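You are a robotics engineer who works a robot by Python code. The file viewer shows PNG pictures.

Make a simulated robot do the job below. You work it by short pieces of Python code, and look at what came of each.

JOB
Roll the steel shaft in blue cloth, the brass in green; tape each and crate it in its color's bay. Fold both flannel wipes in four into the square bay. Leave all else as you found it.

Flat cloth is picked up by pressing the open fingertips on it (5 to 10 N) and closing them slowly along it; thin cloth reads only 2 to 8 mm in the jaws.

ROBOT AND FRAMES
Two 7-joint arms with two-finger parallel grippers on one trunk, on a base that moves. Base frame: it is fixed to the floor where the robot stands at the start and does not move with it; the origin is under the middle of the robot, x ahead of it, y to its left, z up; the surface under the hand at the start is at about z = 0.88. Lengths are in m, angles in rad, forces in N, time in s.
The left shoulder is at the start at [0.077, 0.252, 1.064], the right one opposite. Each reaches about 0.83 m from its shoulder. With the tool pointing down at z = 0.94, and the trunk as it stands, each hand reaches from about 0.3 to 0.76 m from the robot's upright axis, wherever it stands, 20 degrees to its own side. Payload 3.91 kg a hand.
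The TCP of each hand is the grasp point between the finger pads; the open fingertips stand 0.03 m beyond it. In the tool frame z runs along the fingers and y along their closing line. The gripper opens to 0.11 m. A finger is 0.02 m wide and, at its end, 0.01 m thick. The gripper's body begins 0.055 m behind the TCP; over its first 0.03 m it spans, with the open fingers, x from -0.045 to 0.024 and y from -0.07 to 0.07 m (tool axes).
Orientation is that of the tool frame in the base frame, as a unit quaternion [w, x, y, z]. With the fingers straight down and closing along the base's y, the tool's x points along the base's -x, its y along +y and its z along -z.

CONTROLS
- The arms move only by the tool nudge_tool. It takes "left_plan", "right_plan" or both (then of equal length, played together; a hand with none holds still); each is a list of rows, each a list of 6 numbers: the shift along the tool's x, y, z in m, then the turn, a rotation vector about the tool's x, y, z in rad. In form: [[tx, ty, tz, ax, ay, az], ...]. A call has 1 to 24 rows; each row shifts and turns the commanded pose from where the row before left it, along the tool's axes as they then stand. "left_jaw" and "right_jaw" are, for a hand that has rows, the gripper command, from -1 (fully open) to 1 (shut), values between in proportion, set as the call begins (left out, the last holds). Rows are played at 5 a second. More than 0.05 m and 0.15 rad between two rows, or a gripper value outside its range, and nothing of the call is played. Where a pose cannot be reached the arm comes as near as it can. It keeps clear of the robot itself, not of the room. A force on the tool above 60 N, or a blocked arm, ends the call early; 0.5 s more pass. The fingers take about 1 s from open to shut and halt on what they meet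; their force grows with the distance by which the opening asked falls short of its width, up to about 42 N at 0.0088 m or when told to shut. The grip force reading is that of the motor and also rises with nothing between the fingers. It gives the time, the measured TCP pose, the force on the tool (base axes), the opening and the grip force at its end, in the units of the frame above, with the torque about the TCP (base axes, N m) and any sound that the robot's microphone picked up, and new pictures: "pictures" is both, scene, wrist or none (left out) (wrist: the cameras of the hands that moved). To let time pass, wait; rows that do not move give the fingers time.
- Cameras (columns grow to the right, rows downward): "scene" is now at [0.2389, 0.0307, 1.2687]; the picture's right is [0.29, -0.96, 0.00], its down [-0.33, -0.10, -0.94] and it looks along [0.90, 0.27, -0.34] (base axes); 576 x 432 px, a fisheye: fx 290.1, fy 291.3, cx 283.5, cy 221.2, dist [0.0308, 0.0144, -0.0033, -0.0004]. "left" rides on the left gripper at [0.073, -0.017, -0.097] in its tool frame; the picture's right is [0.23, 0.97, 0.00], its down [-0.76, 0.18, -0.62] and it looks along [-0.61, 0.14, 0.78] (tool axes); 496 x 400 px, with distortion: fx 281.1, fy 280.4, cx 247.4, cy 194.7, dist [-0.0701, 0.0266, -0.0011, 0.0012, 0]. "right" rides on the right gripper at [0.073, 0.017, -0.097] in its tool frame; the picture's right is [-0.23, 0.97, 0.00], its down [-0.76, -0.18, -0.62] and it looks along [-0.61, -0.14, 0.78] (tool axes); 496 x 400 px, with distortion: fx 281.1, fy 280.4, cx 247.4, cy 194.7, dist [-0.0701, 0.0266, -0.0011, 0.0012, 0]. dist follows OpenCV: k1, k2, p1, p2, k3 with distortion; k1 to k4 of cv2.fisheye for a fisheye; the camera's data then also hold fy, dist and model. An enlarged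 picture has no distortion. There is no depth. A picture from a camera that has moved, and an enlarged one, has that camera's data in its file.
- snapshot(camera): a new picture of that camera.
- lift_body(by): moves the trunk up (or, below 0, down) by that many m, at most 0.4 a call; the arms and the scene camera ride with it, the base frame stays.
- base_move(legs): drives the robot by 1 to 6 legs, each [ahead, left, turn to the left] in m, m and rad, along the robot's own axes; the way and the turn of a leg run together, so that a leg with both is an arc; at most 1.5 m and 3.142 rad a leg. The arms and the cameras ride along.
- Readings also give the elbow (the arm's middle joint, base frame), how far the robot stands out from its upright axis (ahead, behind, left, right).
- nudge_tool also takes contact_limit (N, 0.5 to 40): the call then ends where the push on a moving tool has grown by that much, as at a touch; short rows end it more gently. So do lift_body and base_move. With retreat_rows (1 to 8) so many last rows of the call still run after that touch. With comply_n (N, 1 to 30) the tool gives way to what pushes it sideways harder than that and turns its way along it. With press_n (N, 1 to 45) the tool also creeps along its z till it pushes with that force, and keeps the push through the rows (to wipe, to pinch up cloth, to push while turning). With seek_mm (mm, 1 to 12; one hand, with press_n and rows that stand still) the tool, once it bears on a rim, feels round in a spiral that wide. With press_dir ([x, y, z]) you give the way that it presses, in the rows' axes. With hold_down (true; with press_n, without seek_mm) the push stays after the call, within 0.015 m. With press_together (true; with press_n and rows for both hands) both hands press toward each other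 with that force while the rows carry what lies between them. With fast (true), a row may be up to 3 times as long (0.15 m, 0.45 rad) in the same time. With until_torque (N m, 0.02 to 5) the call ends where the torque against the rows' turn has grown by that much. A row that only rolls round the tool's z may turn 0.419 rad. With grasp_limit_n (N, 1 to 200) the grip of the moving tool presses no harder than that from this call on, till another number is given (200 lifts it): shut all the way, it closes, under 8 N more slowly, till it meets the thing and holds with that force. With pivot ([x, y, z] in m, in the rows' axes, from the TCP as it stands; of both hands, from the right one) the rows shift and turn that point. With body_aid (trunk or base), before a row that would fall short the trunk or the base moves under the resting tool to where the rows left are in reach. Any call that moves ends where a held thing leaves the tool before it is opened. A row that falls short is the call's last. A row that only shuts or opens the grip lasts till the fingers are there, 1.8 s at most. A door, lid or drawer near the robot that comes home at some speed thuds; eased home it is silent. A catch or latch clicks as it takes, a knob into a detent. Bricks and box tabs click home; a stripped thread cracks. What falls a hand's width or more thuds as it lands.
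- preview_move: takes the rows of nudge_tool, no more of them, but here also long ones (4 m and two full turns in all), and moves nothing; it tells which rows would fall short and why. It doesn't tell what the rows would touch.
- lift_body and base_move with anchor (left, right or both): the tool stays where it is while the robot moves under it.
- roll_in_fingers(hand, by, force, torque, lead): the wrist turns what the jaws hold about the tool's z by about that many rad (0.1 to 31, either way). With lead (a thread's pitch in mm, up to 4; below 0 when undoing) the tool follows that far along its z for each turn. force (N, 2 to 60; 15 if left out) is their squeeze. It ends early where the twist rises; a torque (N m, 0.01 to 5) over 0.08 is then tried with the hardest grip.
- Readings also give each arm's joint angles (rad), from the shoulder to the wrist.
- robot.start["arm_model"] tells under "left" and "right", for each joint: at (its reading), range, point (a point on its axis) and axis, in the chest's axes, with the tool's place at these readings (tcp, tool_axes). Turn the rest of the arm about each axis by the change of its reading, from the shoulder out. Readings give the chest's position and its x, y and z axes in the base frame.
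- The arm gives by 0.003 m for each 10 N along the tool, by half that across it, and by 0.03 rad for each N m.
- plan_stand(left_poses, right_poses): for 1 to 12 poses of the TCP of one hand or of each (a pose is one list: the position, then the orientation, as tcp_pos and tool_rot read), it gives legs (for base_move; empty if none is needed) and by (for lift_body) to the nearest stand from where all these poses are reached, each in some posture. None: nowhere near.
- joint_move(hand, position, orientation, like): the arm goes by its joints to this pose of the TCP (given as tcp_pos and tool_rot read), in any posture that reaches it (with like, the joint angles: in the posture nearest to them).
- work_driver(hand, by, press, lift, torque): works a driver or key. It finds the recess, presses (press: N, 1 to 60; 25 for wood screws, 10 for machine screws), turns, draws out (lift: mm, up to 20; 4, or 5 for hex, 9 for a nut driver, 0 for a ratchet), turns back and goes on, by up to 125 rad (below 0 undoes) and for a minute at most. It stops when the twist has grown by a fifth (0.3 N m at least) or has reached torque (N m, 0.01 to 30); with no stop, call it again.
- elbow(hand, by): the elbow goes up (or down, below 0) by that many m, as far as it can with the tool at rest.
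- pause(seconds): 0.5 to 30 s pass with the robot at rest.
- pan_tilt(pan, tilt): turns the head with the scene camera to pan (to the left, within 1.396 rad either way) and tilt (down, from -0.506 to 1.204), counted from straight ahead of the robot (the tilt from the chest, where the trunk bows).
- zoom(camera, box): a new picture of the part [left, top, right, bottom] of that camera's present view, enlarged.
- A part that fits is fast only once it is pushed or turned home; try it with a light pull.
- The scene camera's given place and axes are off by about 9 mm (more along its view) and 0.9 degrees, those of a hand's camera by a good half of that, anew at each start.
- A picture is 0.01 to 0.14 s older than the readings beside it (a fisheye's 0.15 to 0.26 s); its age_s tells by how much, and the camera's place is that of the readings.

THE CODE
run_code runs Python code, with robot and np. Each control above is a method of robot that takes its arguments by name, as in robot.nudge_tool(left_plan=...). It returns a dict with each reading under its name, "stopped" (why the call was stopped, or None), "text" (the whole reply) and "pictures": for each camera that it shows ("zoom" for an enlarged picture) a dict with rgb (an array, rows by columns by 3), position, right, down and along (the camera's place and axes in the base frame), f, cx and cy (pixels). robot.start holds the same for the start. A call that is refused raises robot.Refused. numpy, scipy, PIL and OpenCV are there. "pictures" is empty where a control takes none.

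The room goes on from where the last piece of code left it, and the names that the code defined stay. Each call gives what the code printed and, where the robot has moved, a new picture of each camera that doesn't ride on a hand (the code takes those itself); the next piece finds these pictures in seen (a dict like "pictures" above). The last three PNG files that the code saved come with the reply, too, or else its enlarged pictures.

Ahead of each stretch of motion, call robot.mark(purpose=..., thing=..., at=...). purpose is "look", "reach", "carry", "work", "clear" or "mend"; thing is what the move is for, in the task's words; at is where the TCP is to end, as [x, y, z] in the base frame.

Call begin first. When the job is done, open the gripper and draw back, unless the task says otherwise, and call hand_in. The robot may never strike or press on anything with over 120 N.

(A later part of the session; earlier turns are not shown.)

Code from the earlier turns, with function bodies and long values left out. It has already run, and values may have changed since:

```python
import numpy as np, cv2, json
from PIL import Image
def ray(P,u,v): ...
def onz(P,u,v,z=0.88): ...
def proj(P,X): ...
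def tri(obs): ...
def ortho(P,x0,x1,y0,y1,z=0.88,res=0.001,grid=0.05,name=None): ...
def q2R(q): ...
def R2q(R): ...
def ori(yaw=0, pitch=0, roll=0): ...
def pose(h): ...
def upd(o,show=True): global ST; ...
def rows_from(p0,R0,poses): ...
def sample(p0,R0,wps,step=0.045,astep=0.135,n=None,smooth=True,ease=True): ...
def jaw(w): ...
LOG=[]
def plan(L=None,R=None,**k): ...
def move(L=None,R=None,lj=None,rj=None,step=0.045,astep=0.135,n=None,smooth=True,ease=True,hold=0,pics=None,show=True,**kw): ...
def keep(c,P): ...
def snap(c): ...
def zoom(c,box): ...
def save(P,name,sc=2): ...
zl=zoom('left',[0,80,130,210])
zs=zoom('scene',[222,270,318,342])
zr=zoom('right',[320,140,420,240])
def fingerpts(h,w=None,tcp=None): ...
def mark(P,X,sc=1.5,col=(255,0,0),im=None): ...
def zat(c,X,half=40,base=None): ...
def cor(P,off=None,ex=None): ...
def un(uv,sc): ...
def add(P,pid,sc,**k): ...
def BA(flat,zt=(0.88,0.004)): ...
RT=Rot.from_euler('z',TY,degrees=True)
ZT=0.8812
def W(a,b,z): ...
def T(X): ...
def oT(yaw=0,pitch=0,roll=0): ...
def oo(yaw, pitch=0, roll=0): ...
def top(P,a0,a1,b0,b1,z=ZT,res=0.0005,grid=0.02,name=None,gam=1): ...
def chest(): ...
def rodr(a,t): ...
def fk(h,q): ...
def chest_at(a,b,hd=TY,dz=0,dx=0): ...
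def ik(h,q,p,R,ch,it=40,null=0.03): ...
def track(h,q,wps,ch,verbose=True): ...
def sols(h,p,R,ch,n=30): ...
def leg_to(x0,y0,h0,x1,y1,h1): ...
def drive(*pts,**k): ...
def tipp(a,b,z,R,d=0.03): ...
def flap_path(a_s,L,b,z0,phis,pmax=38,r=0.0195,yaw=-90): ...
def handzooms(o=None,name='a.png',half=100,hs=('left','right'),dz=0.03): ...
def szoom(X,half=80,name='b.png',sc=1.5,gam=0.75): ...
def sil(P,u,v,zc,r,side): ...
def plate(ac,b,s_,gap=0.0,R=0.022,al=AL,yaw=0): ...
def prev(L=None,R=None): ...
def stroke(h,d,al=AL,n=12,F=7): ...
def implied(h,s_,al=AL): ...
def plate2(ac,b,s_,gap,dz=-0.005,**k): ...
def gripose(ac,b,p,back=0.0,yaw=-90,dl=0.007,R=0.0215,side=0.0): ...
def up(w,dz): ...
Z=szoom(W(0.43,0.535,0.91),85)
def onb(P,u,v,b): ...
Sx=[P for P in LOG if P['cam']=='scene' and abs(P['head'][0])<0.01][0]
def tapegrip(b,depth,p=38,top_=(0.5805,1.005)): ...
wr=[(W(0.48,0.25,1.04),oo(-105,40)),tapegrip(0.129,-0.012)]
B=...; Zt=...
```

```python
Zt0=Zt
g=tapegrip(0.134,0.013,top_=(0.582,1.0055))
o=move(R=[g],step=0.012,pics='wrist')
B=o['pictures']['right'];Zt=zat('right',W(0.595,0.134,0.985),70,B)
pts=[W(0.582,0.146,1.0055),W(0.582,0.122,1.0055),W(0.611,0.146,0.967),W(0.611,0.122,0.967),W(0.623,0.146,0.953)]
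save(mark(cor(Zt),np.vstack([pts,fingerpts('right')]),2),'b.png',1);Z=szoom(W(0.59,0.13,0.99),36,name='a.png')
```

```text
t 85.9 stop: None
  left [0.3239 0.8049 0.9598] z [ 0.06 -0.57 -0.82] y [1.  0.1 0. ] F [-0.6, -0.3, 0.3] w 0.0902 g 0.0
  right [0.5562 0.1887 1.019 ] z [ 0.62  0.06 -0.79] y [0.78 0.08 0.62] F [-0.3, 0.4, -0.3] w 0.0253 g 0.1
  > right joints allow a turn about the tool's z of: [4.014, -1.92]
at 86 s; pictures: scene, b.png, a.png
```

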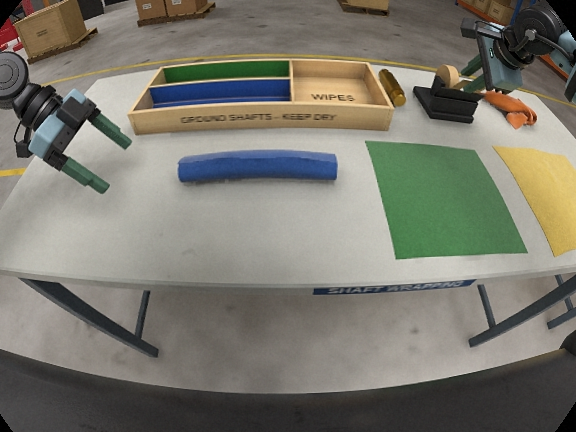

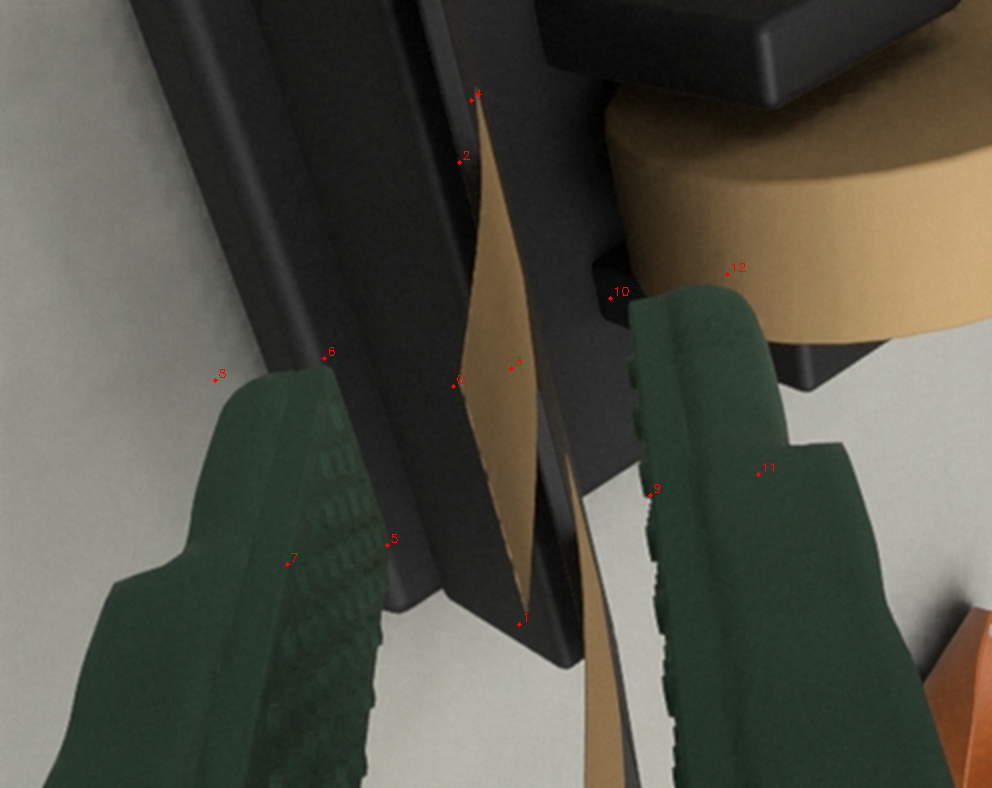

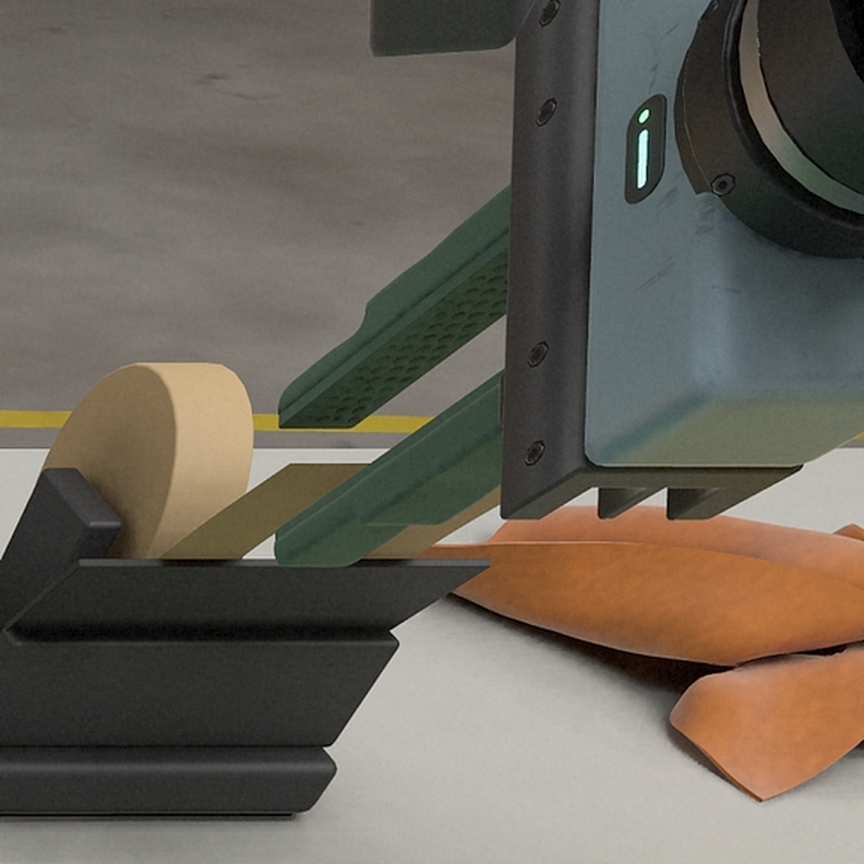

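```python
def tool(h,X):
    p,R=pose(h);return R.inv().apply(np.array(X)-p)
for nm,u1,u2 in(('strip TL',(461,385),(290,464)),('upper finger',(631,303),(279,424)),('lower finger',(331,366),(276,541))):
    Xx,e=tri([(cor(Zt),*un(u1,2)),(cor(Z),*un(u2,1.5))]);print(nm,tool('right',Xx),e)
```

```text
strip TL [ 0.0071 -0.001   0.024 ] [0.0007, 0.0007]
upper finger [0.0066 0.0135 0.031 ] [0.002, 0.002]
lower finger [ 0.0036 -0.0148  0.0359] [0.0025, 0.0025]
at 86 s; pictures: none, as the robot has not moved
```

```python
o=upd(robot.nudge_tool(right_plan=[[0,0,0.005,0,0,0]]),False)
o=upd(robot.nudge_tool(right_plan=[[0]*6],right_jaw=1))
robot.mark(purpose='work',thing='tape strip',at=list(pose('right')[0]+pose('right')[1].apply([0,0.02,-0.012])))
rows=[[0,0.004,-0.0015,0,0,0]]*5
o=upd(robot.nudge_tool(right_plan=rows,contact_limit=8,pictures='wrist'))
B=keep('right',o['pictures']['right']);Zt=zat('right',W(0.60,0.134,0.985),70,B);save(Zt,'b.png');Z=szoom(W(0.60,0.13,0.99),36,name='a.png')
```

```text
t 87.0 stop: None
  left [0.3239 0.8049 0.9598] z [ 0.06 -0.57 -0.82] y [1.  0.1 0. ] F [-0.4, -0.2, 0.2] w 0.0902 g 0.1
  right [0.5591 0.1883 1.0148] z [ 0.62  0.06 -0.79] y [0.78 0.08 0.62] F [-0.3, 0.1, -0.1] w 0.0014 g 41.7
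  > right joints allow a turn about the tool's z of: [4.014, -1.92]
t 88.4 stop: stopped in row 4 (right hand): the force on the tool changed by as much as was asked; the commanded pose now lies on the row's line, as far along as the tool got
  left [0.3243 0.8048 0.9597] z [ 0.06 -0.57 -0.82] y [1.  0.1 0. ] F [-0.4, -0.2, 0.2] w 0.0902 g 0.0
  right [0.5643 0.1886 1.0199] z [ 0.61  0.06 -0.79] y [0.79 0.08 0.61] F [0.4, -0.6, -1.6] w 0.0014 g 41.9
  > right joints allow a turn about the tool's z of: [4.014, -1.92]
  > stopped in row 4 (right hand): the force on the tool changed by as much as was asked; the commanded pose now lies on the row's line, as far along as the tool got
at 88 s; pictures: scene, b.png, a.png
```

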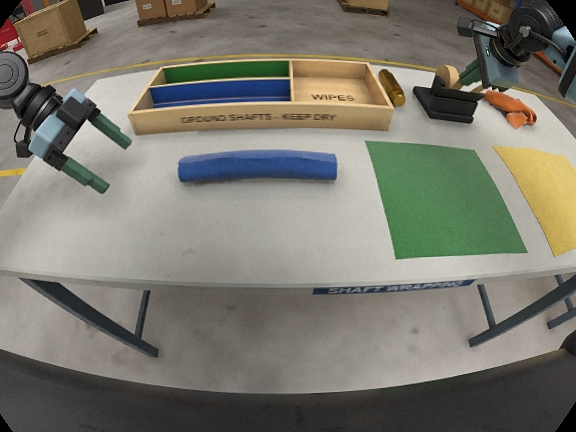

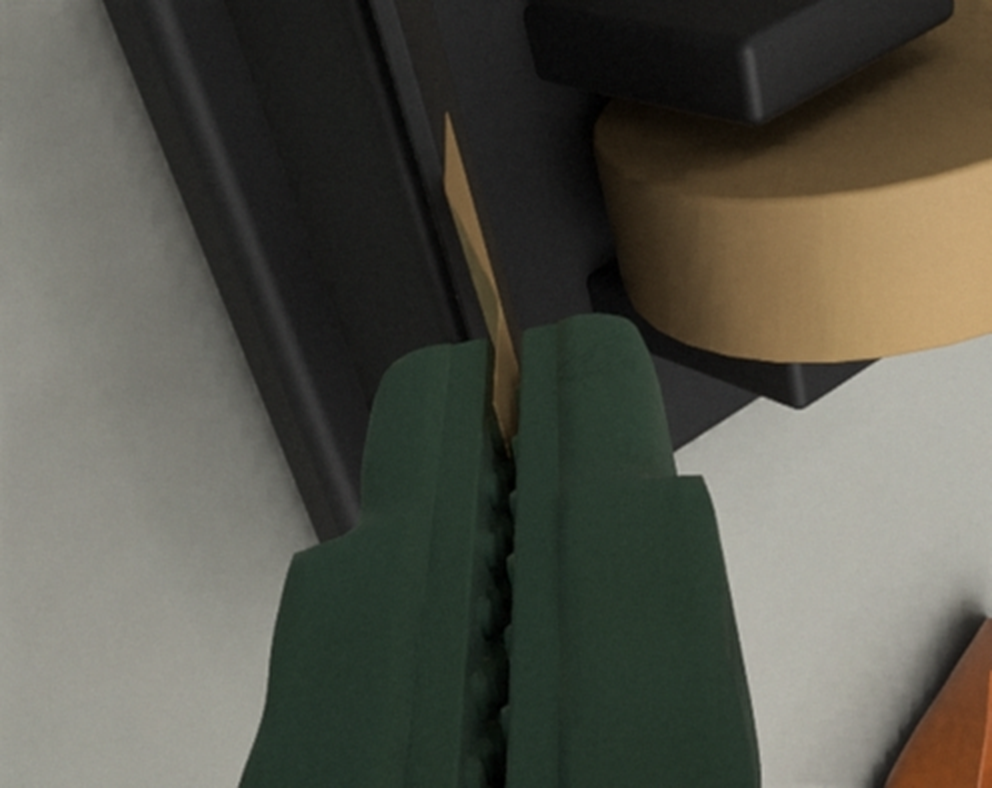

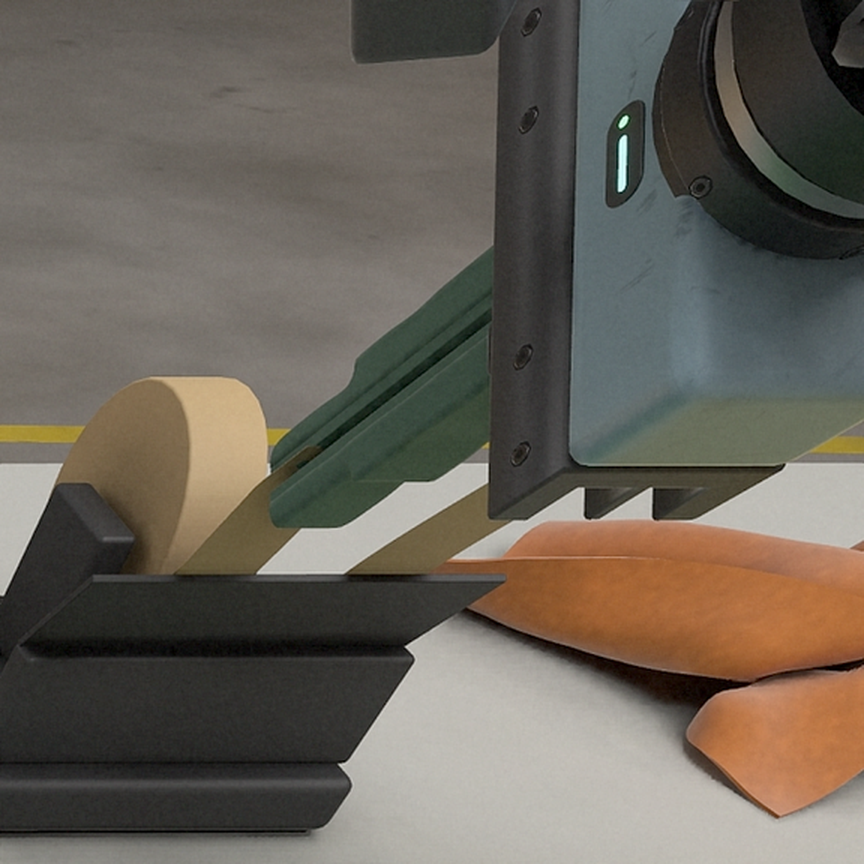

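```python
print(T(pose('right')[0]+pose('right')[1].apply([0,0,0.03])))
b=0.1335
wr=[tipp(0.609,b,0.9985,oo(-90,32)),tipp(0.621,b,0.9975,oo(-90,26)),tipp(0.627,b,1.003,oo(-90,24)),tipp(0.630,b,1.022,oo(-90,24))]
if prev(R=wr):
    robot.mark(purpose='work',thing='tape strip',at=list(wr[-1][0]))
    o=move(R=wr,step=0.006,astep=0.05,contact_limit=10,pics='wrist')
    print(T(pose('right')[0]+pose('right')[1].apply([0,0,0.03])))
    B=o['pictures']['right'];Zt=zat('right',W(0.62,0.134,0.99),80,B);save(Zt,'b.png');Z=szoom(W(0.62,0.13,0.99),36,name='a.png')
```

```text
[0.5982 0.1336 0.9962]
every row is in reach
t 91.2 stop: None
  left [0.3239 0.8049 0.9597] z [ 0.06 -0.57 -0.82] y [1.  0.1 0. ] F [-0.6, -0.3, -0.1] w 0.0902 g 0.0
  right [0.6007 0.1924 1.0511] z [ 0.41  0.04 -0.91] y [0.91 0.09 0.41] F [-0.4, 0.2, -0.1] w 0.0014 g 42.1
  > right joints allow a turn about the tool's z of: [4.363, -1.571]
[0.6287 0.1341 1.0238]
at 91 s; pictures: scene, b.png, a.png
```

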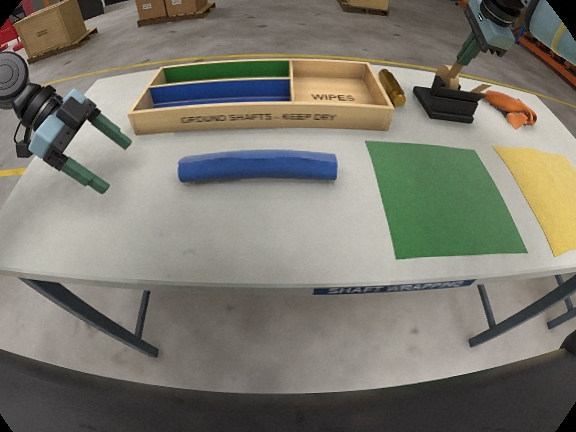

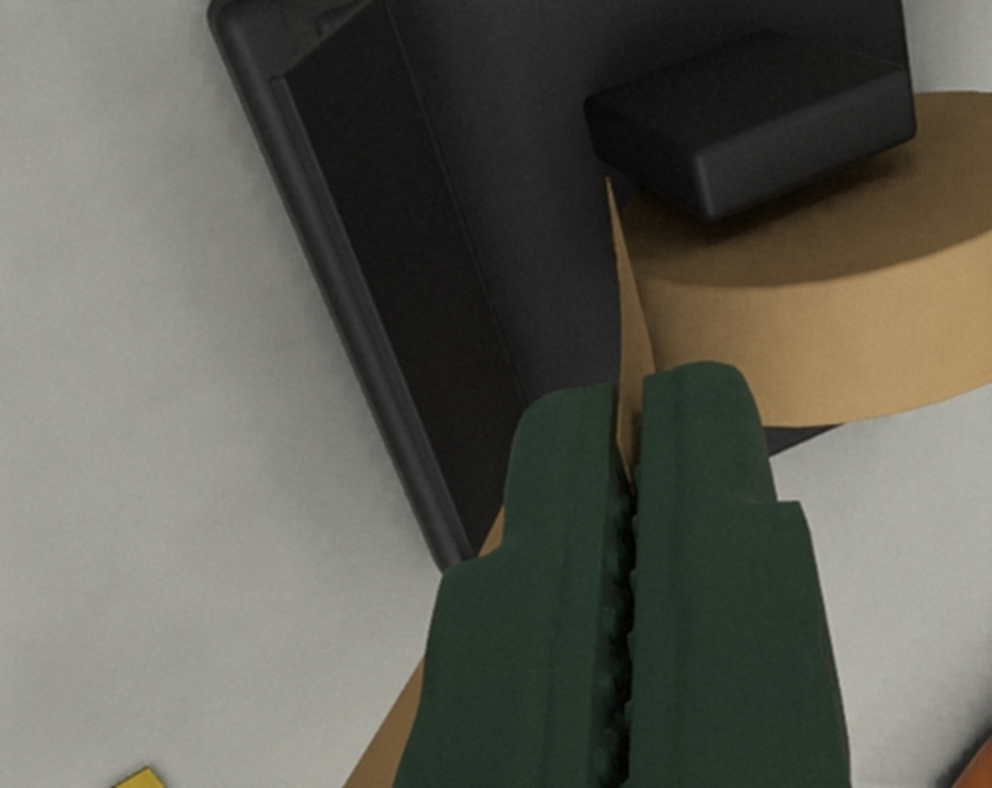

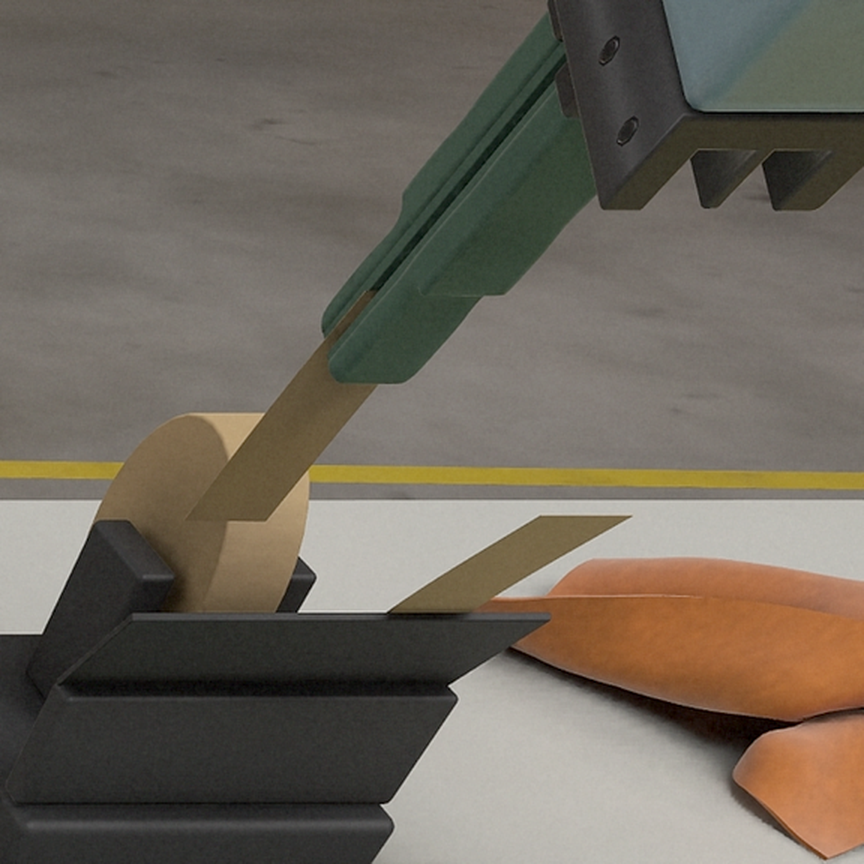

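```python
for nm,u1,u2 in(('strip end L',(608,177),(186,520)),('strip top L',(617,440),(373,291)),('upper finger',(645,379),(323,330)),('lower finger',(612,384),(329,366))):
    Xx,e=tri([(cor(Zt),*un(u1,2)),(cor(Z),*un(u2,1.5))]);print(nm,tool('right',Xx),e)
def rollpt(ac,ang,R=0.022,zc=ZT+0.022):
    t=np.radians(ang);return np.array([ac-R*np.sin(t),zc-R*np.cos(t)])
def tapepose(ac,b,ang,free,gap=0.0,p=55,dz=0.0):
    t=np.radians(ang);pt=rollpt(ac,ang,0.022+gap)+free*np.array([np.cos(t),-np.sin(t)])
    return tipp(pt[0],b,pt[1]+dz,oo(-90,p))
def presspose(ac,b,ang,gap,yaw=-180,dz=0.0):
    pt=rollpt(ac,ang,0.022+gap);return tipp(pt[0],b,pt[1]+dz,oo(yaw,180-ang))
wr=[tipp(0.60,0.17,1.06,oo(-90,30)),tipp(0.47,0.36,1.03,oo(-90,48)),tapepose(0.425,0.536,215,0.046,0.015,dz=-0.003)]
wl=[(W(0.43,0.72,0.99),oo(-110,-5,-20)),presspose(0.425,0.60,200,0.05,-160)]
print([T(w[0]) for w in wr+wl])
prev(L=wl+[presspose(0.425,0.536,200,0.02),presspose(0.425,0.536,200,0.0)],R=wr+[tapepose(0.425,0.536,215,0.046,0.0,dz=-0.003)])
```

```text
strip end L [ 0.0098 -0.0033  0.0856] [0.0015, 0.0015]
strip top L [ 0.0085 -0.0001  0.0158] [0.0017, 0.0017]
upper finger [0.0091 0.0026 0.0291] [0.0002, 0.0002]
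lower finger [ 0.005  -0.0022  0.0355] [0.0014, 0.0014]
[array([0.585, 0.17 , 1.086]), array([0.4477, 0.36  , 1.0501]), array([0.384 , 0.536 , 0.9741]), array([0.43, 0.72, 0.99]), array([0.4599, 0.6   , 0.999 ])]
every row is in reach
at 91 s; pictures: scene
```

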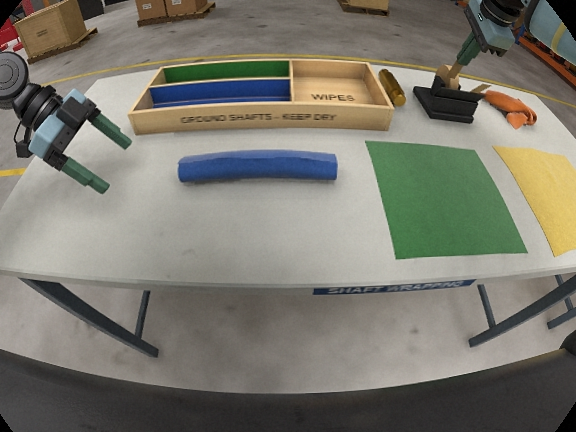

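```python
robot.mark(purpose='carry',thing='tape strip',at=list(wr[-1][0]))
o=move(R=wr,pics='wrist',step=0.04)
B=o['pictures']['right'];Zt=zat('right',W(0.42,0.536,0.93),110,B);save(Zt,'b.png');Z=zat('left',W(0.42,0.54,0.925),55);save(Z,'a.png')
```

```text
t 94.6 stop: None
  left [0.3239 0.8048 0.9597] z [ 0.06 -0.57 -0.82] y [1.  0.1 0. ] F [-0.5, -0.4, 0.0] w 0.0902 g 0.0
  right [0.3305 0.5709 0.972 ] z [ 0.82  0.08 -0.57] y [0.57 0.06 0.82] F [-0.4, 0.0, 0.1] w 0.0014 g 41.6
  > right joints allow a turn about the tool's z of: [3.142, -2.094]
at 95 s; pictures: scene, b.png, a.png
```

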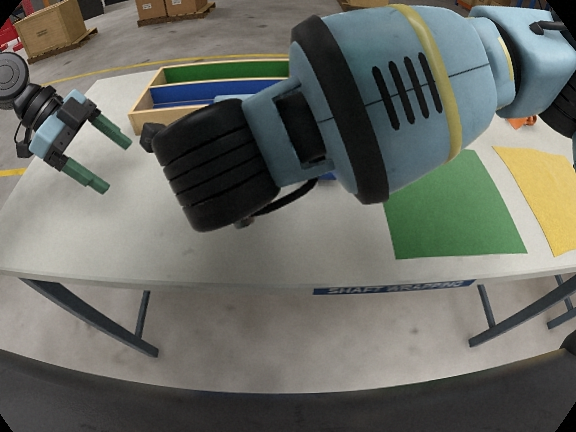

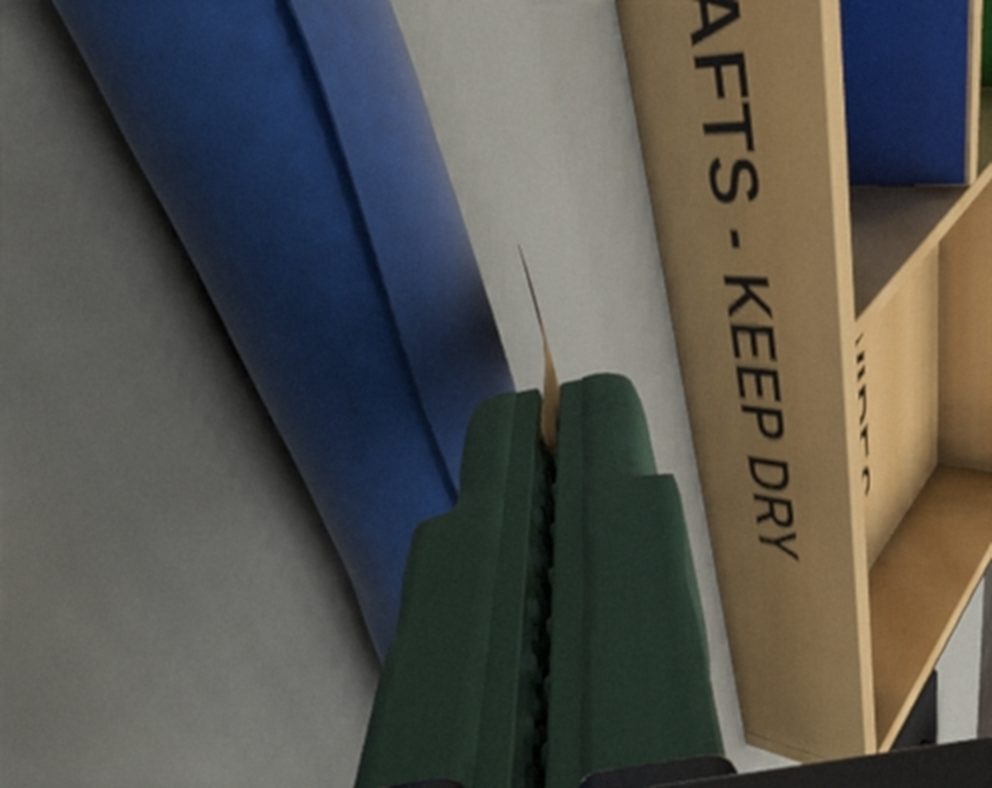

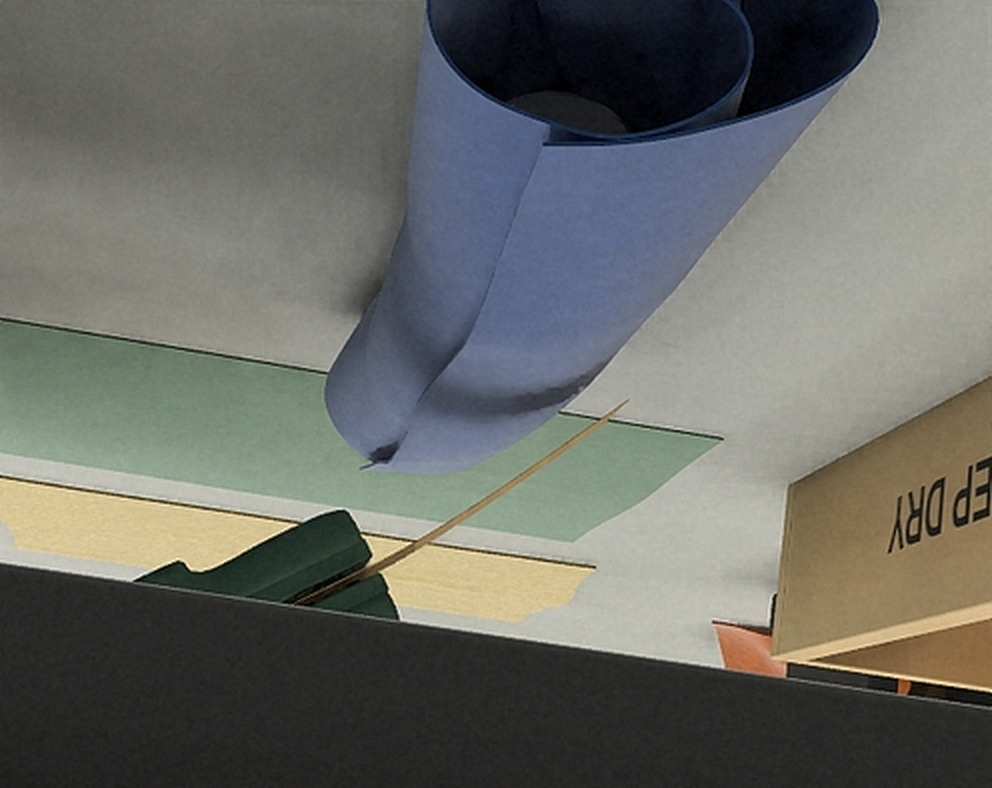

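```python
def sect(P,b,a0,a1,z0,z1,res=0.0002,grid=0.01,name=None,gam=0.8,circ=None):
    P=cor(P);xs=np.arange(a0,a1,res);zs_=np.arange(z1,z0,-res);A,Zz=np.meshgrid(xs,zs_)
    X=RT.apply(np.stack([A,np.full_like(A,b),Zz],-1).reshape(-1,3)).reshape(A.shape+(3,));uv=proj(P,X).astype(np.float32)
    im=cv2.remap(np.ascontiguousarray(P['rgb']),uv[...,0],uv[...,1],cv2.INTER_CUBIC);im=(255*(im/255.)**gam).astype(np.uint8);ov=im.copy()
    for x in np.arange(np.ceil(a0/grid)*grid,a1,grid):
        j=int(round((x-a0)/res));cv2.line(ov,(j,0),(j,im.shape[0]),(255,255,255),1)
        for m in(im,ov):cv2.putText(m,'%.2f'%x,(j+2,12),0,0.4,(255,0,0),1)
    for z in np.arange(np.ceil(z0/grid)*grid,z1,grid):
        i=int(round((z1-z)/res));cv2.line(ov,(0,i),(im.shape[1],i),(255,255,255),1)
        for m in(im,ov):cv2.putText(m,'%.2f'%z,(2,i-2),0,0.4,(255,0,0),1)
    if circ:
        for m in(im,ov):cv2.circle(m,(int((circ[0]-a0)/res),int((z1-circ[1])/res)),int(circ[2]/res),(255,255,0),1)
    im=cv2.addWeighted(im,0.75,ov,0.25,0)
    if name: Image.fromarray(im).save(name)
    return im
sect(Z,0.536,0.36,0.50,0.875,0.98,res=0.00015,name='a.png',circ=(0.425,ZT+0.022,0.022))
print(T(pose('right')[0]+pose('right')[1].apply([0,0,0.03])))
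```

```text
[0.4083 0.5366 0.9548]
at 95 s; pictures: a.png
```

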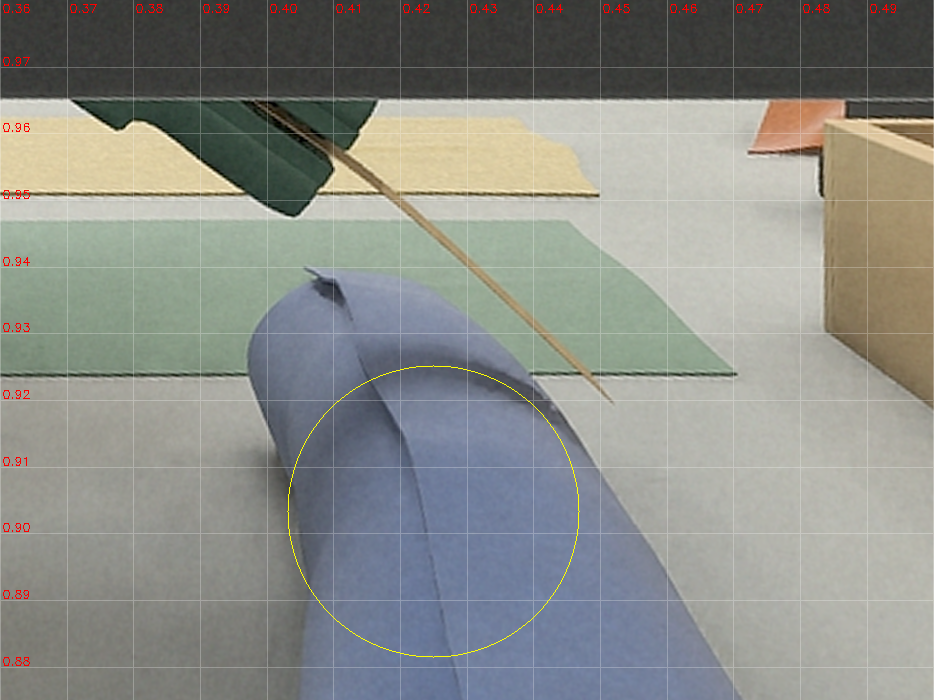

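```python
wr=[tipp(0.401,0.536,0.9495,oo(-90,55)),tipp(0.3955,0.536,0.941,oo(-90,57)),tipp(0.3915,0.536,0.931,oo(-90,60))]
robot.mark(purpose='work',thing='tape strip',at=list(wr[-1][0]))
o=move(R=wr,step=0.008,pics='wrist')
Z=zat('left',W(0.42,0.54,0.925),55);sect(Z,0.536,0.36,0.50,0.875,0.98,res=0.00015,name='a.png',circ=(0.425,ZT+0.022,0.022))
Zt=zat('right',W(0.42,0.536,0.93),110);save(Zt,'b.png')
```

```text
t 96.3 stop: None
  left [0.3239 0.8049 0.9598] z [ 0.06 -0.57 -0.82] y [1.  0.1 0. ] F [-0.4, -0.5, 0.0] w 0.0902 g 0.1
  right [0.313  0.5682 0.9463] z [ 0.86  0.09 -0.5 ] y [0.5  0.05 0.87] F [-0.2, 0.1, 0.1] w 0.0014 g 42.0
  > right joints allow a turn about the tool's z of: [2.967, -1.745]
at 96 s; pictures: scene, a.png, b.png
```

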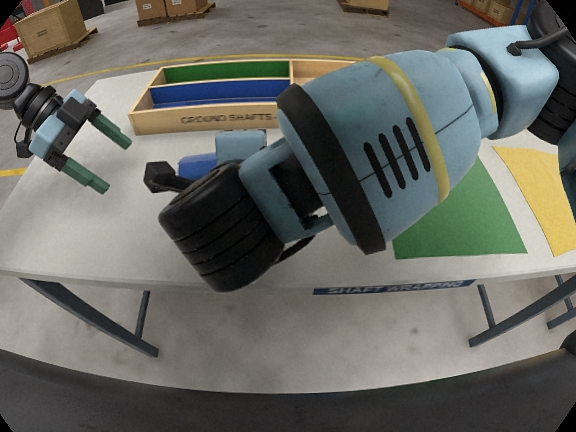

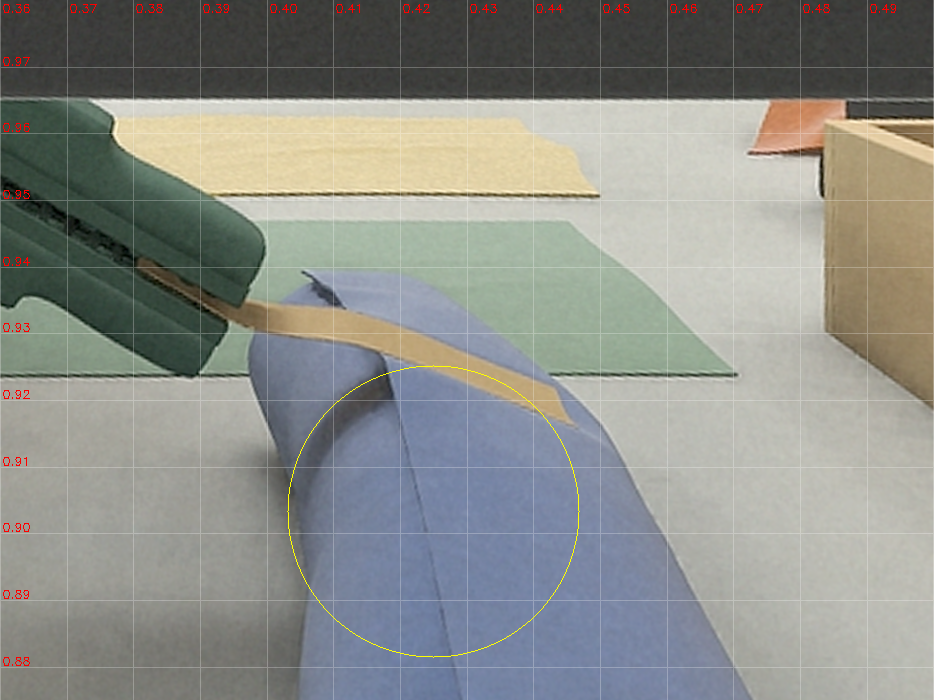

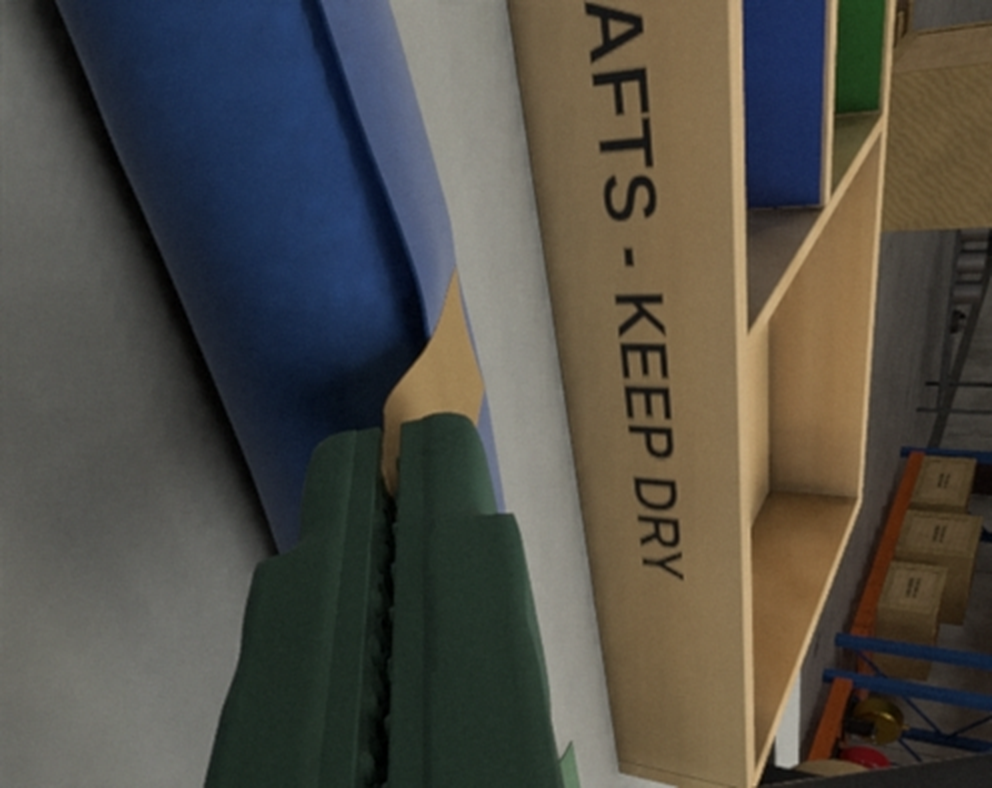

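```python
wr=[tipp(0.3875,0.536,0.921,oo(-90,58)),tipp(0.388,0.536,0.909,oo(-90,55)),tipp(0.3925,0.536,0.901,oo(-90,52))]
robot.mark(purpose='work',thing='tape strip',at=list(wr[-1][0]))
o=move(R=wr,step=0.006,contact_limit=4,pics='wrist');print(T(pose('right')[0]+pose('right')[1].apply([0,0,0.03])))
Z=zat('left',W(0.41,0.54,0.92),55);sect(Z,0.536,0.35,0.49,0.875,0.98,res=0.00015,name='a.png',circ=(0.425,ZT+0.022,0.022))
Zt=zat('right',W(0.41,0.536,0.92),90);save(Zt,'b.png')
```

```text
t 98.1 stop: None
  left [0.324  0.8048 0.9594] z [ 0.06 -0.57 -0.82] y [1.  0.1 0. ] F [-0.4, -0.4, -0.2] w 0.0902 g 0.0
  right [0.316  0.5686 0.9192] z [ 0.79  0.07 -0.61] y [0.61 0.06 0.79] F [-0.1, 0.0, 0.1] w 0.0014 g 42.2
  > right joints allow a turn about the tool's z of: [3.142, -2.094]
[0.3927 0.5354 0.9008]
at 98 s; pictures: scene, a.png, b.png
```

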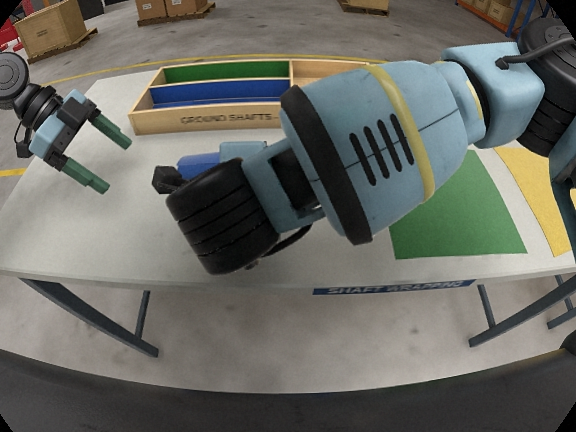

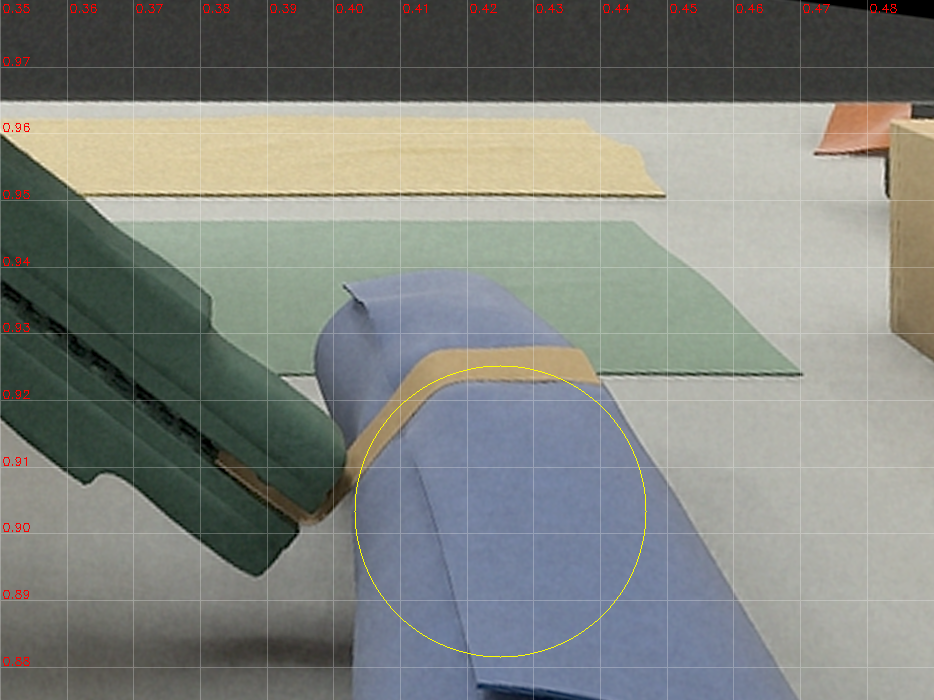

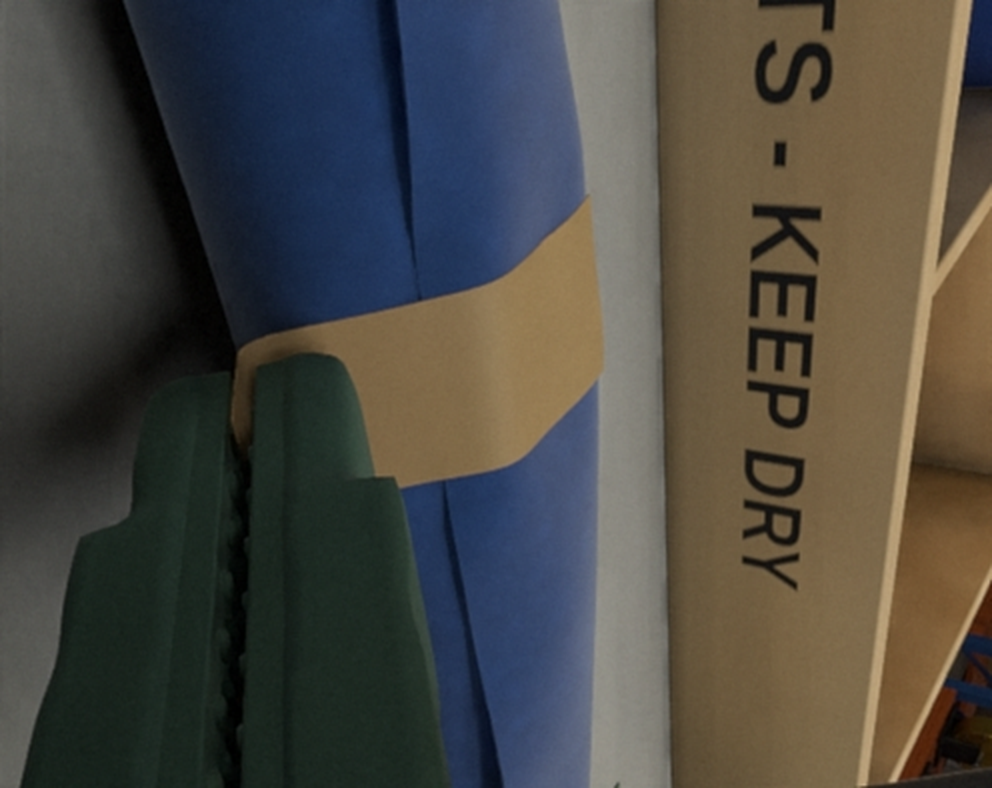

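```python
o=move(R=[tipp(0.3985,0.536,0.8995,oo(-90,52))],step=0.003,ease=False,contact_limit=3)
Z=zat('left',W(0.41,0.54,0.92),55);sect(Z,0.536,0.35,0.49,0.875,0.98,res=0.00015,name='c.png',circ=(0.425,ZT+0.022,0.022))
robot.mark(purpose='clear',thing='tape strip',at=list(pose('right')[0]+pose('right')[1].apply([0,0,-0.035])))
rows=[[0]*6,[0,0,-0.006,0,0,0],[0,0.001,-0.012,0,0,0],[0,0.002,-0.015,0,0,0]]
o=upd(robot.nudge_tool(right_plan=rows,right_jaw=jaw(0.012),pictures='wrist'))
Z=zat('left',W(0.41,0.54,0.92),55);sect(Z,0.536,0.35,0.49,0.875,0.98,res=0.00015,name='a.png',circ=(0.425,ZT+0.022,0.022))
Zt=zat('right',W(0.41,0.536,0.92),90);save(Zt,'b.png')
```

```text
t 98.9 stop: None
  left [0.324  0.8048 0.9599] z [ 0.06 -0.57 -0.82] y [1.  0.1 0. ] F [-0.3, -0.2, -0.1] w 0.0902 g 0.0
  right [0.3213 0.5694 0.9183] z [ 0.79  0.07 -0.61] y [0.61 0.06 0.79] F [-1.9, -0.1, 0.6] w 0.0014 g 42.5
  > right joints allow a turn about the tool's z of: [3.142, -2.094]
t 105.2 stop: None
  left [0.3241 0.8048 0.9598] z [ 0.06 -0.57 -0.82] y [1.  0.1 0. ] F [-0.5, -0.3, 0.2] w 0.0902 g 0.0
  right [0.2978 0.5676 0.9416] z [ 0.78  0.07 -0.62] y [0.62 0.06 0.78] F [-0.2, 0.1, -0.1] w 0.0125 g 0.1
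  > right joints allow a turn about the tool's z of: [2.967, -2.094]
at 105 s; pictures: scene, c.png, a.png, b.png
```

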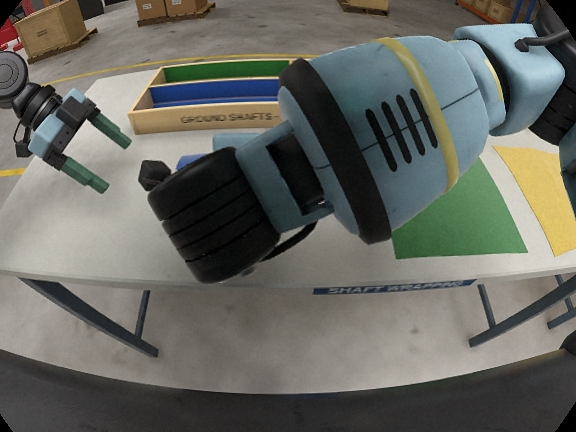

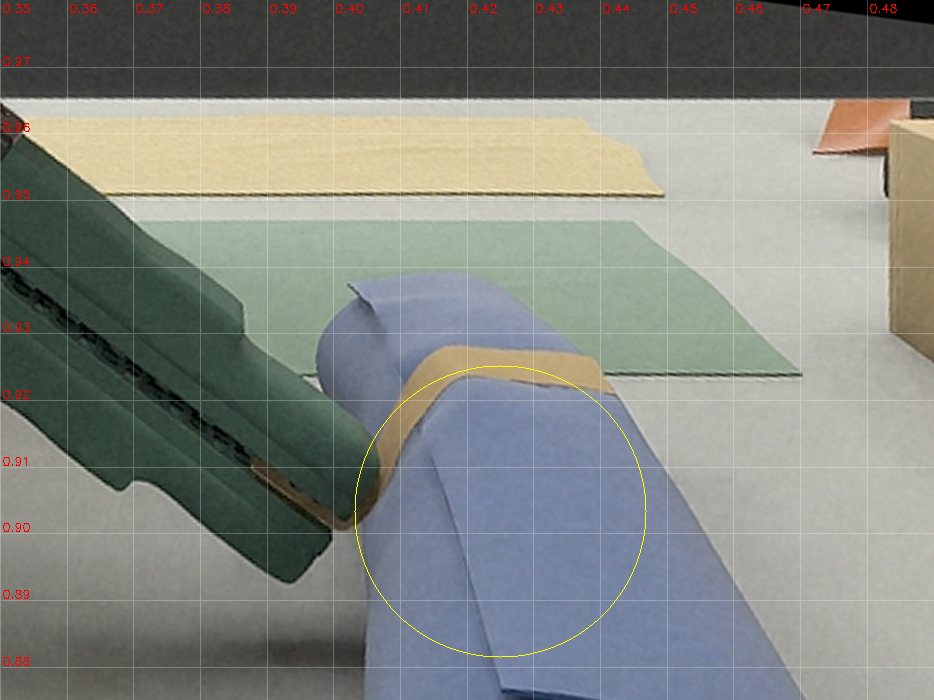

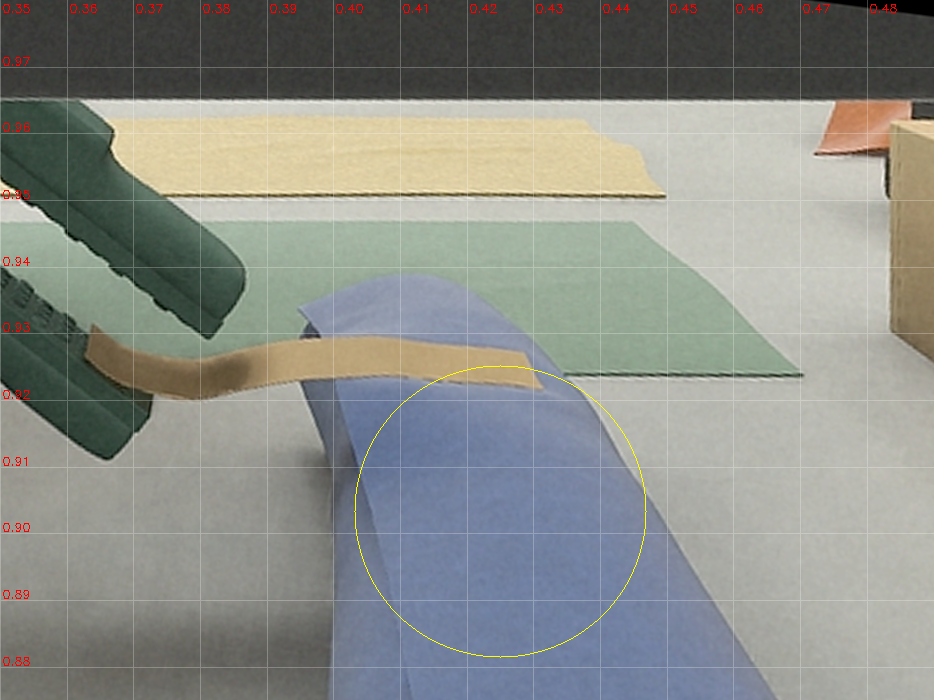

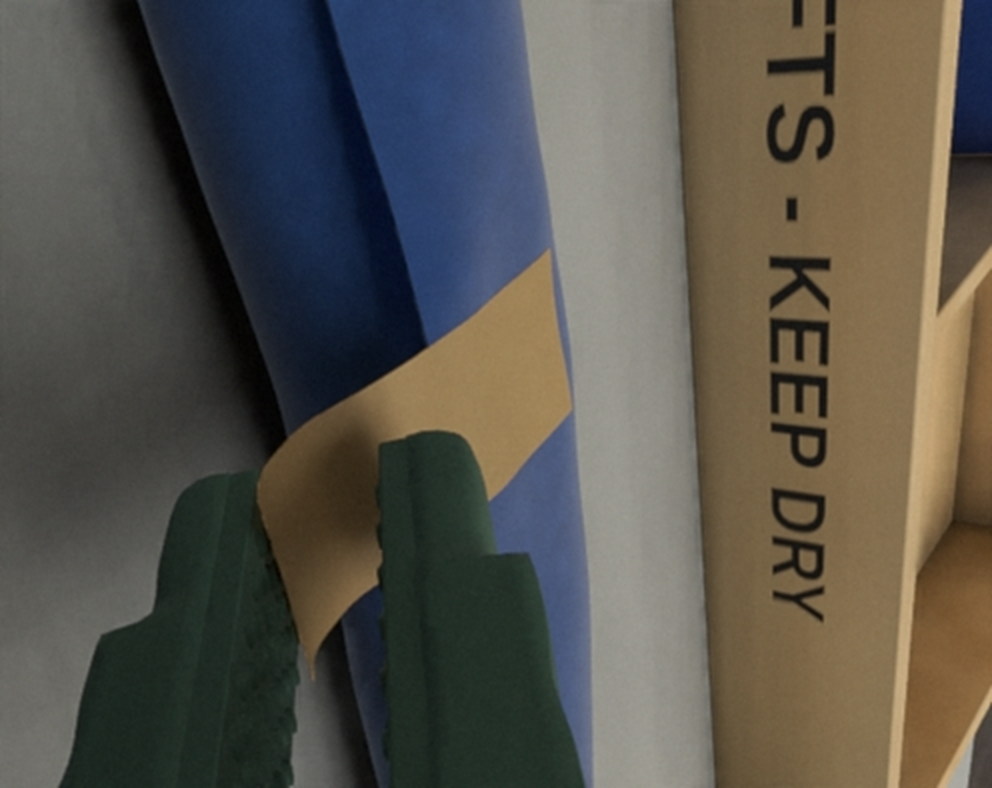

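```python
ac=0.4215
wl=[(W(0.44,0.70,0.99),oo(-115,-6,-20)),presspose(ac,0.59,192,0.04,-165),presspose(ac,0.536,192,0.012)]
if prev(L=wl+[presspose(ac,0.536,192,-0.002)]):
    robot.mark(purpose='mend',thing='tape strip',at=list(presspose(ac,0.536,192,0)[0]))
    o=move(L=wl,lj=1,step=0.04,show=False)
    o=move(L=[presspose(ac,0.536,192,0.003)],n=2,ease=False,hold=4,press_n=8,pics='wrist')
    print(T(pose('left')[0]+pose('left')[1].apply([0,0,0.03])))
    Zt=zat('right',W(0.41,0.536,0.92),100);save(Zt,'b.png');Z=zat('left',W(0.42,0.536,0.92),100);save(Z,'a.png')
```

```text
every row is in reach
t 109.8 stop: None
  left [0.3777 0.5743 0.9538] z [-0.2  -0.02 -0.98] y [ 0.1 -1.   0. ] F [-0.4, 0.9, 7.1] w 0.0 g 30.8
  right [0.2974 0.5675 0.941 ] z [ 0.78  0.07 -0.62] y [0.62 0.06 0.78] F [0.0, 0.0, -0.1] w 0.0125 g 0.1
  > left joints allow a turn about the tool's z of: [0.873, -5.411]
[0.4249 0.5354 0.9244]
at 110 s; pictures: scene, b.png, a.png
```

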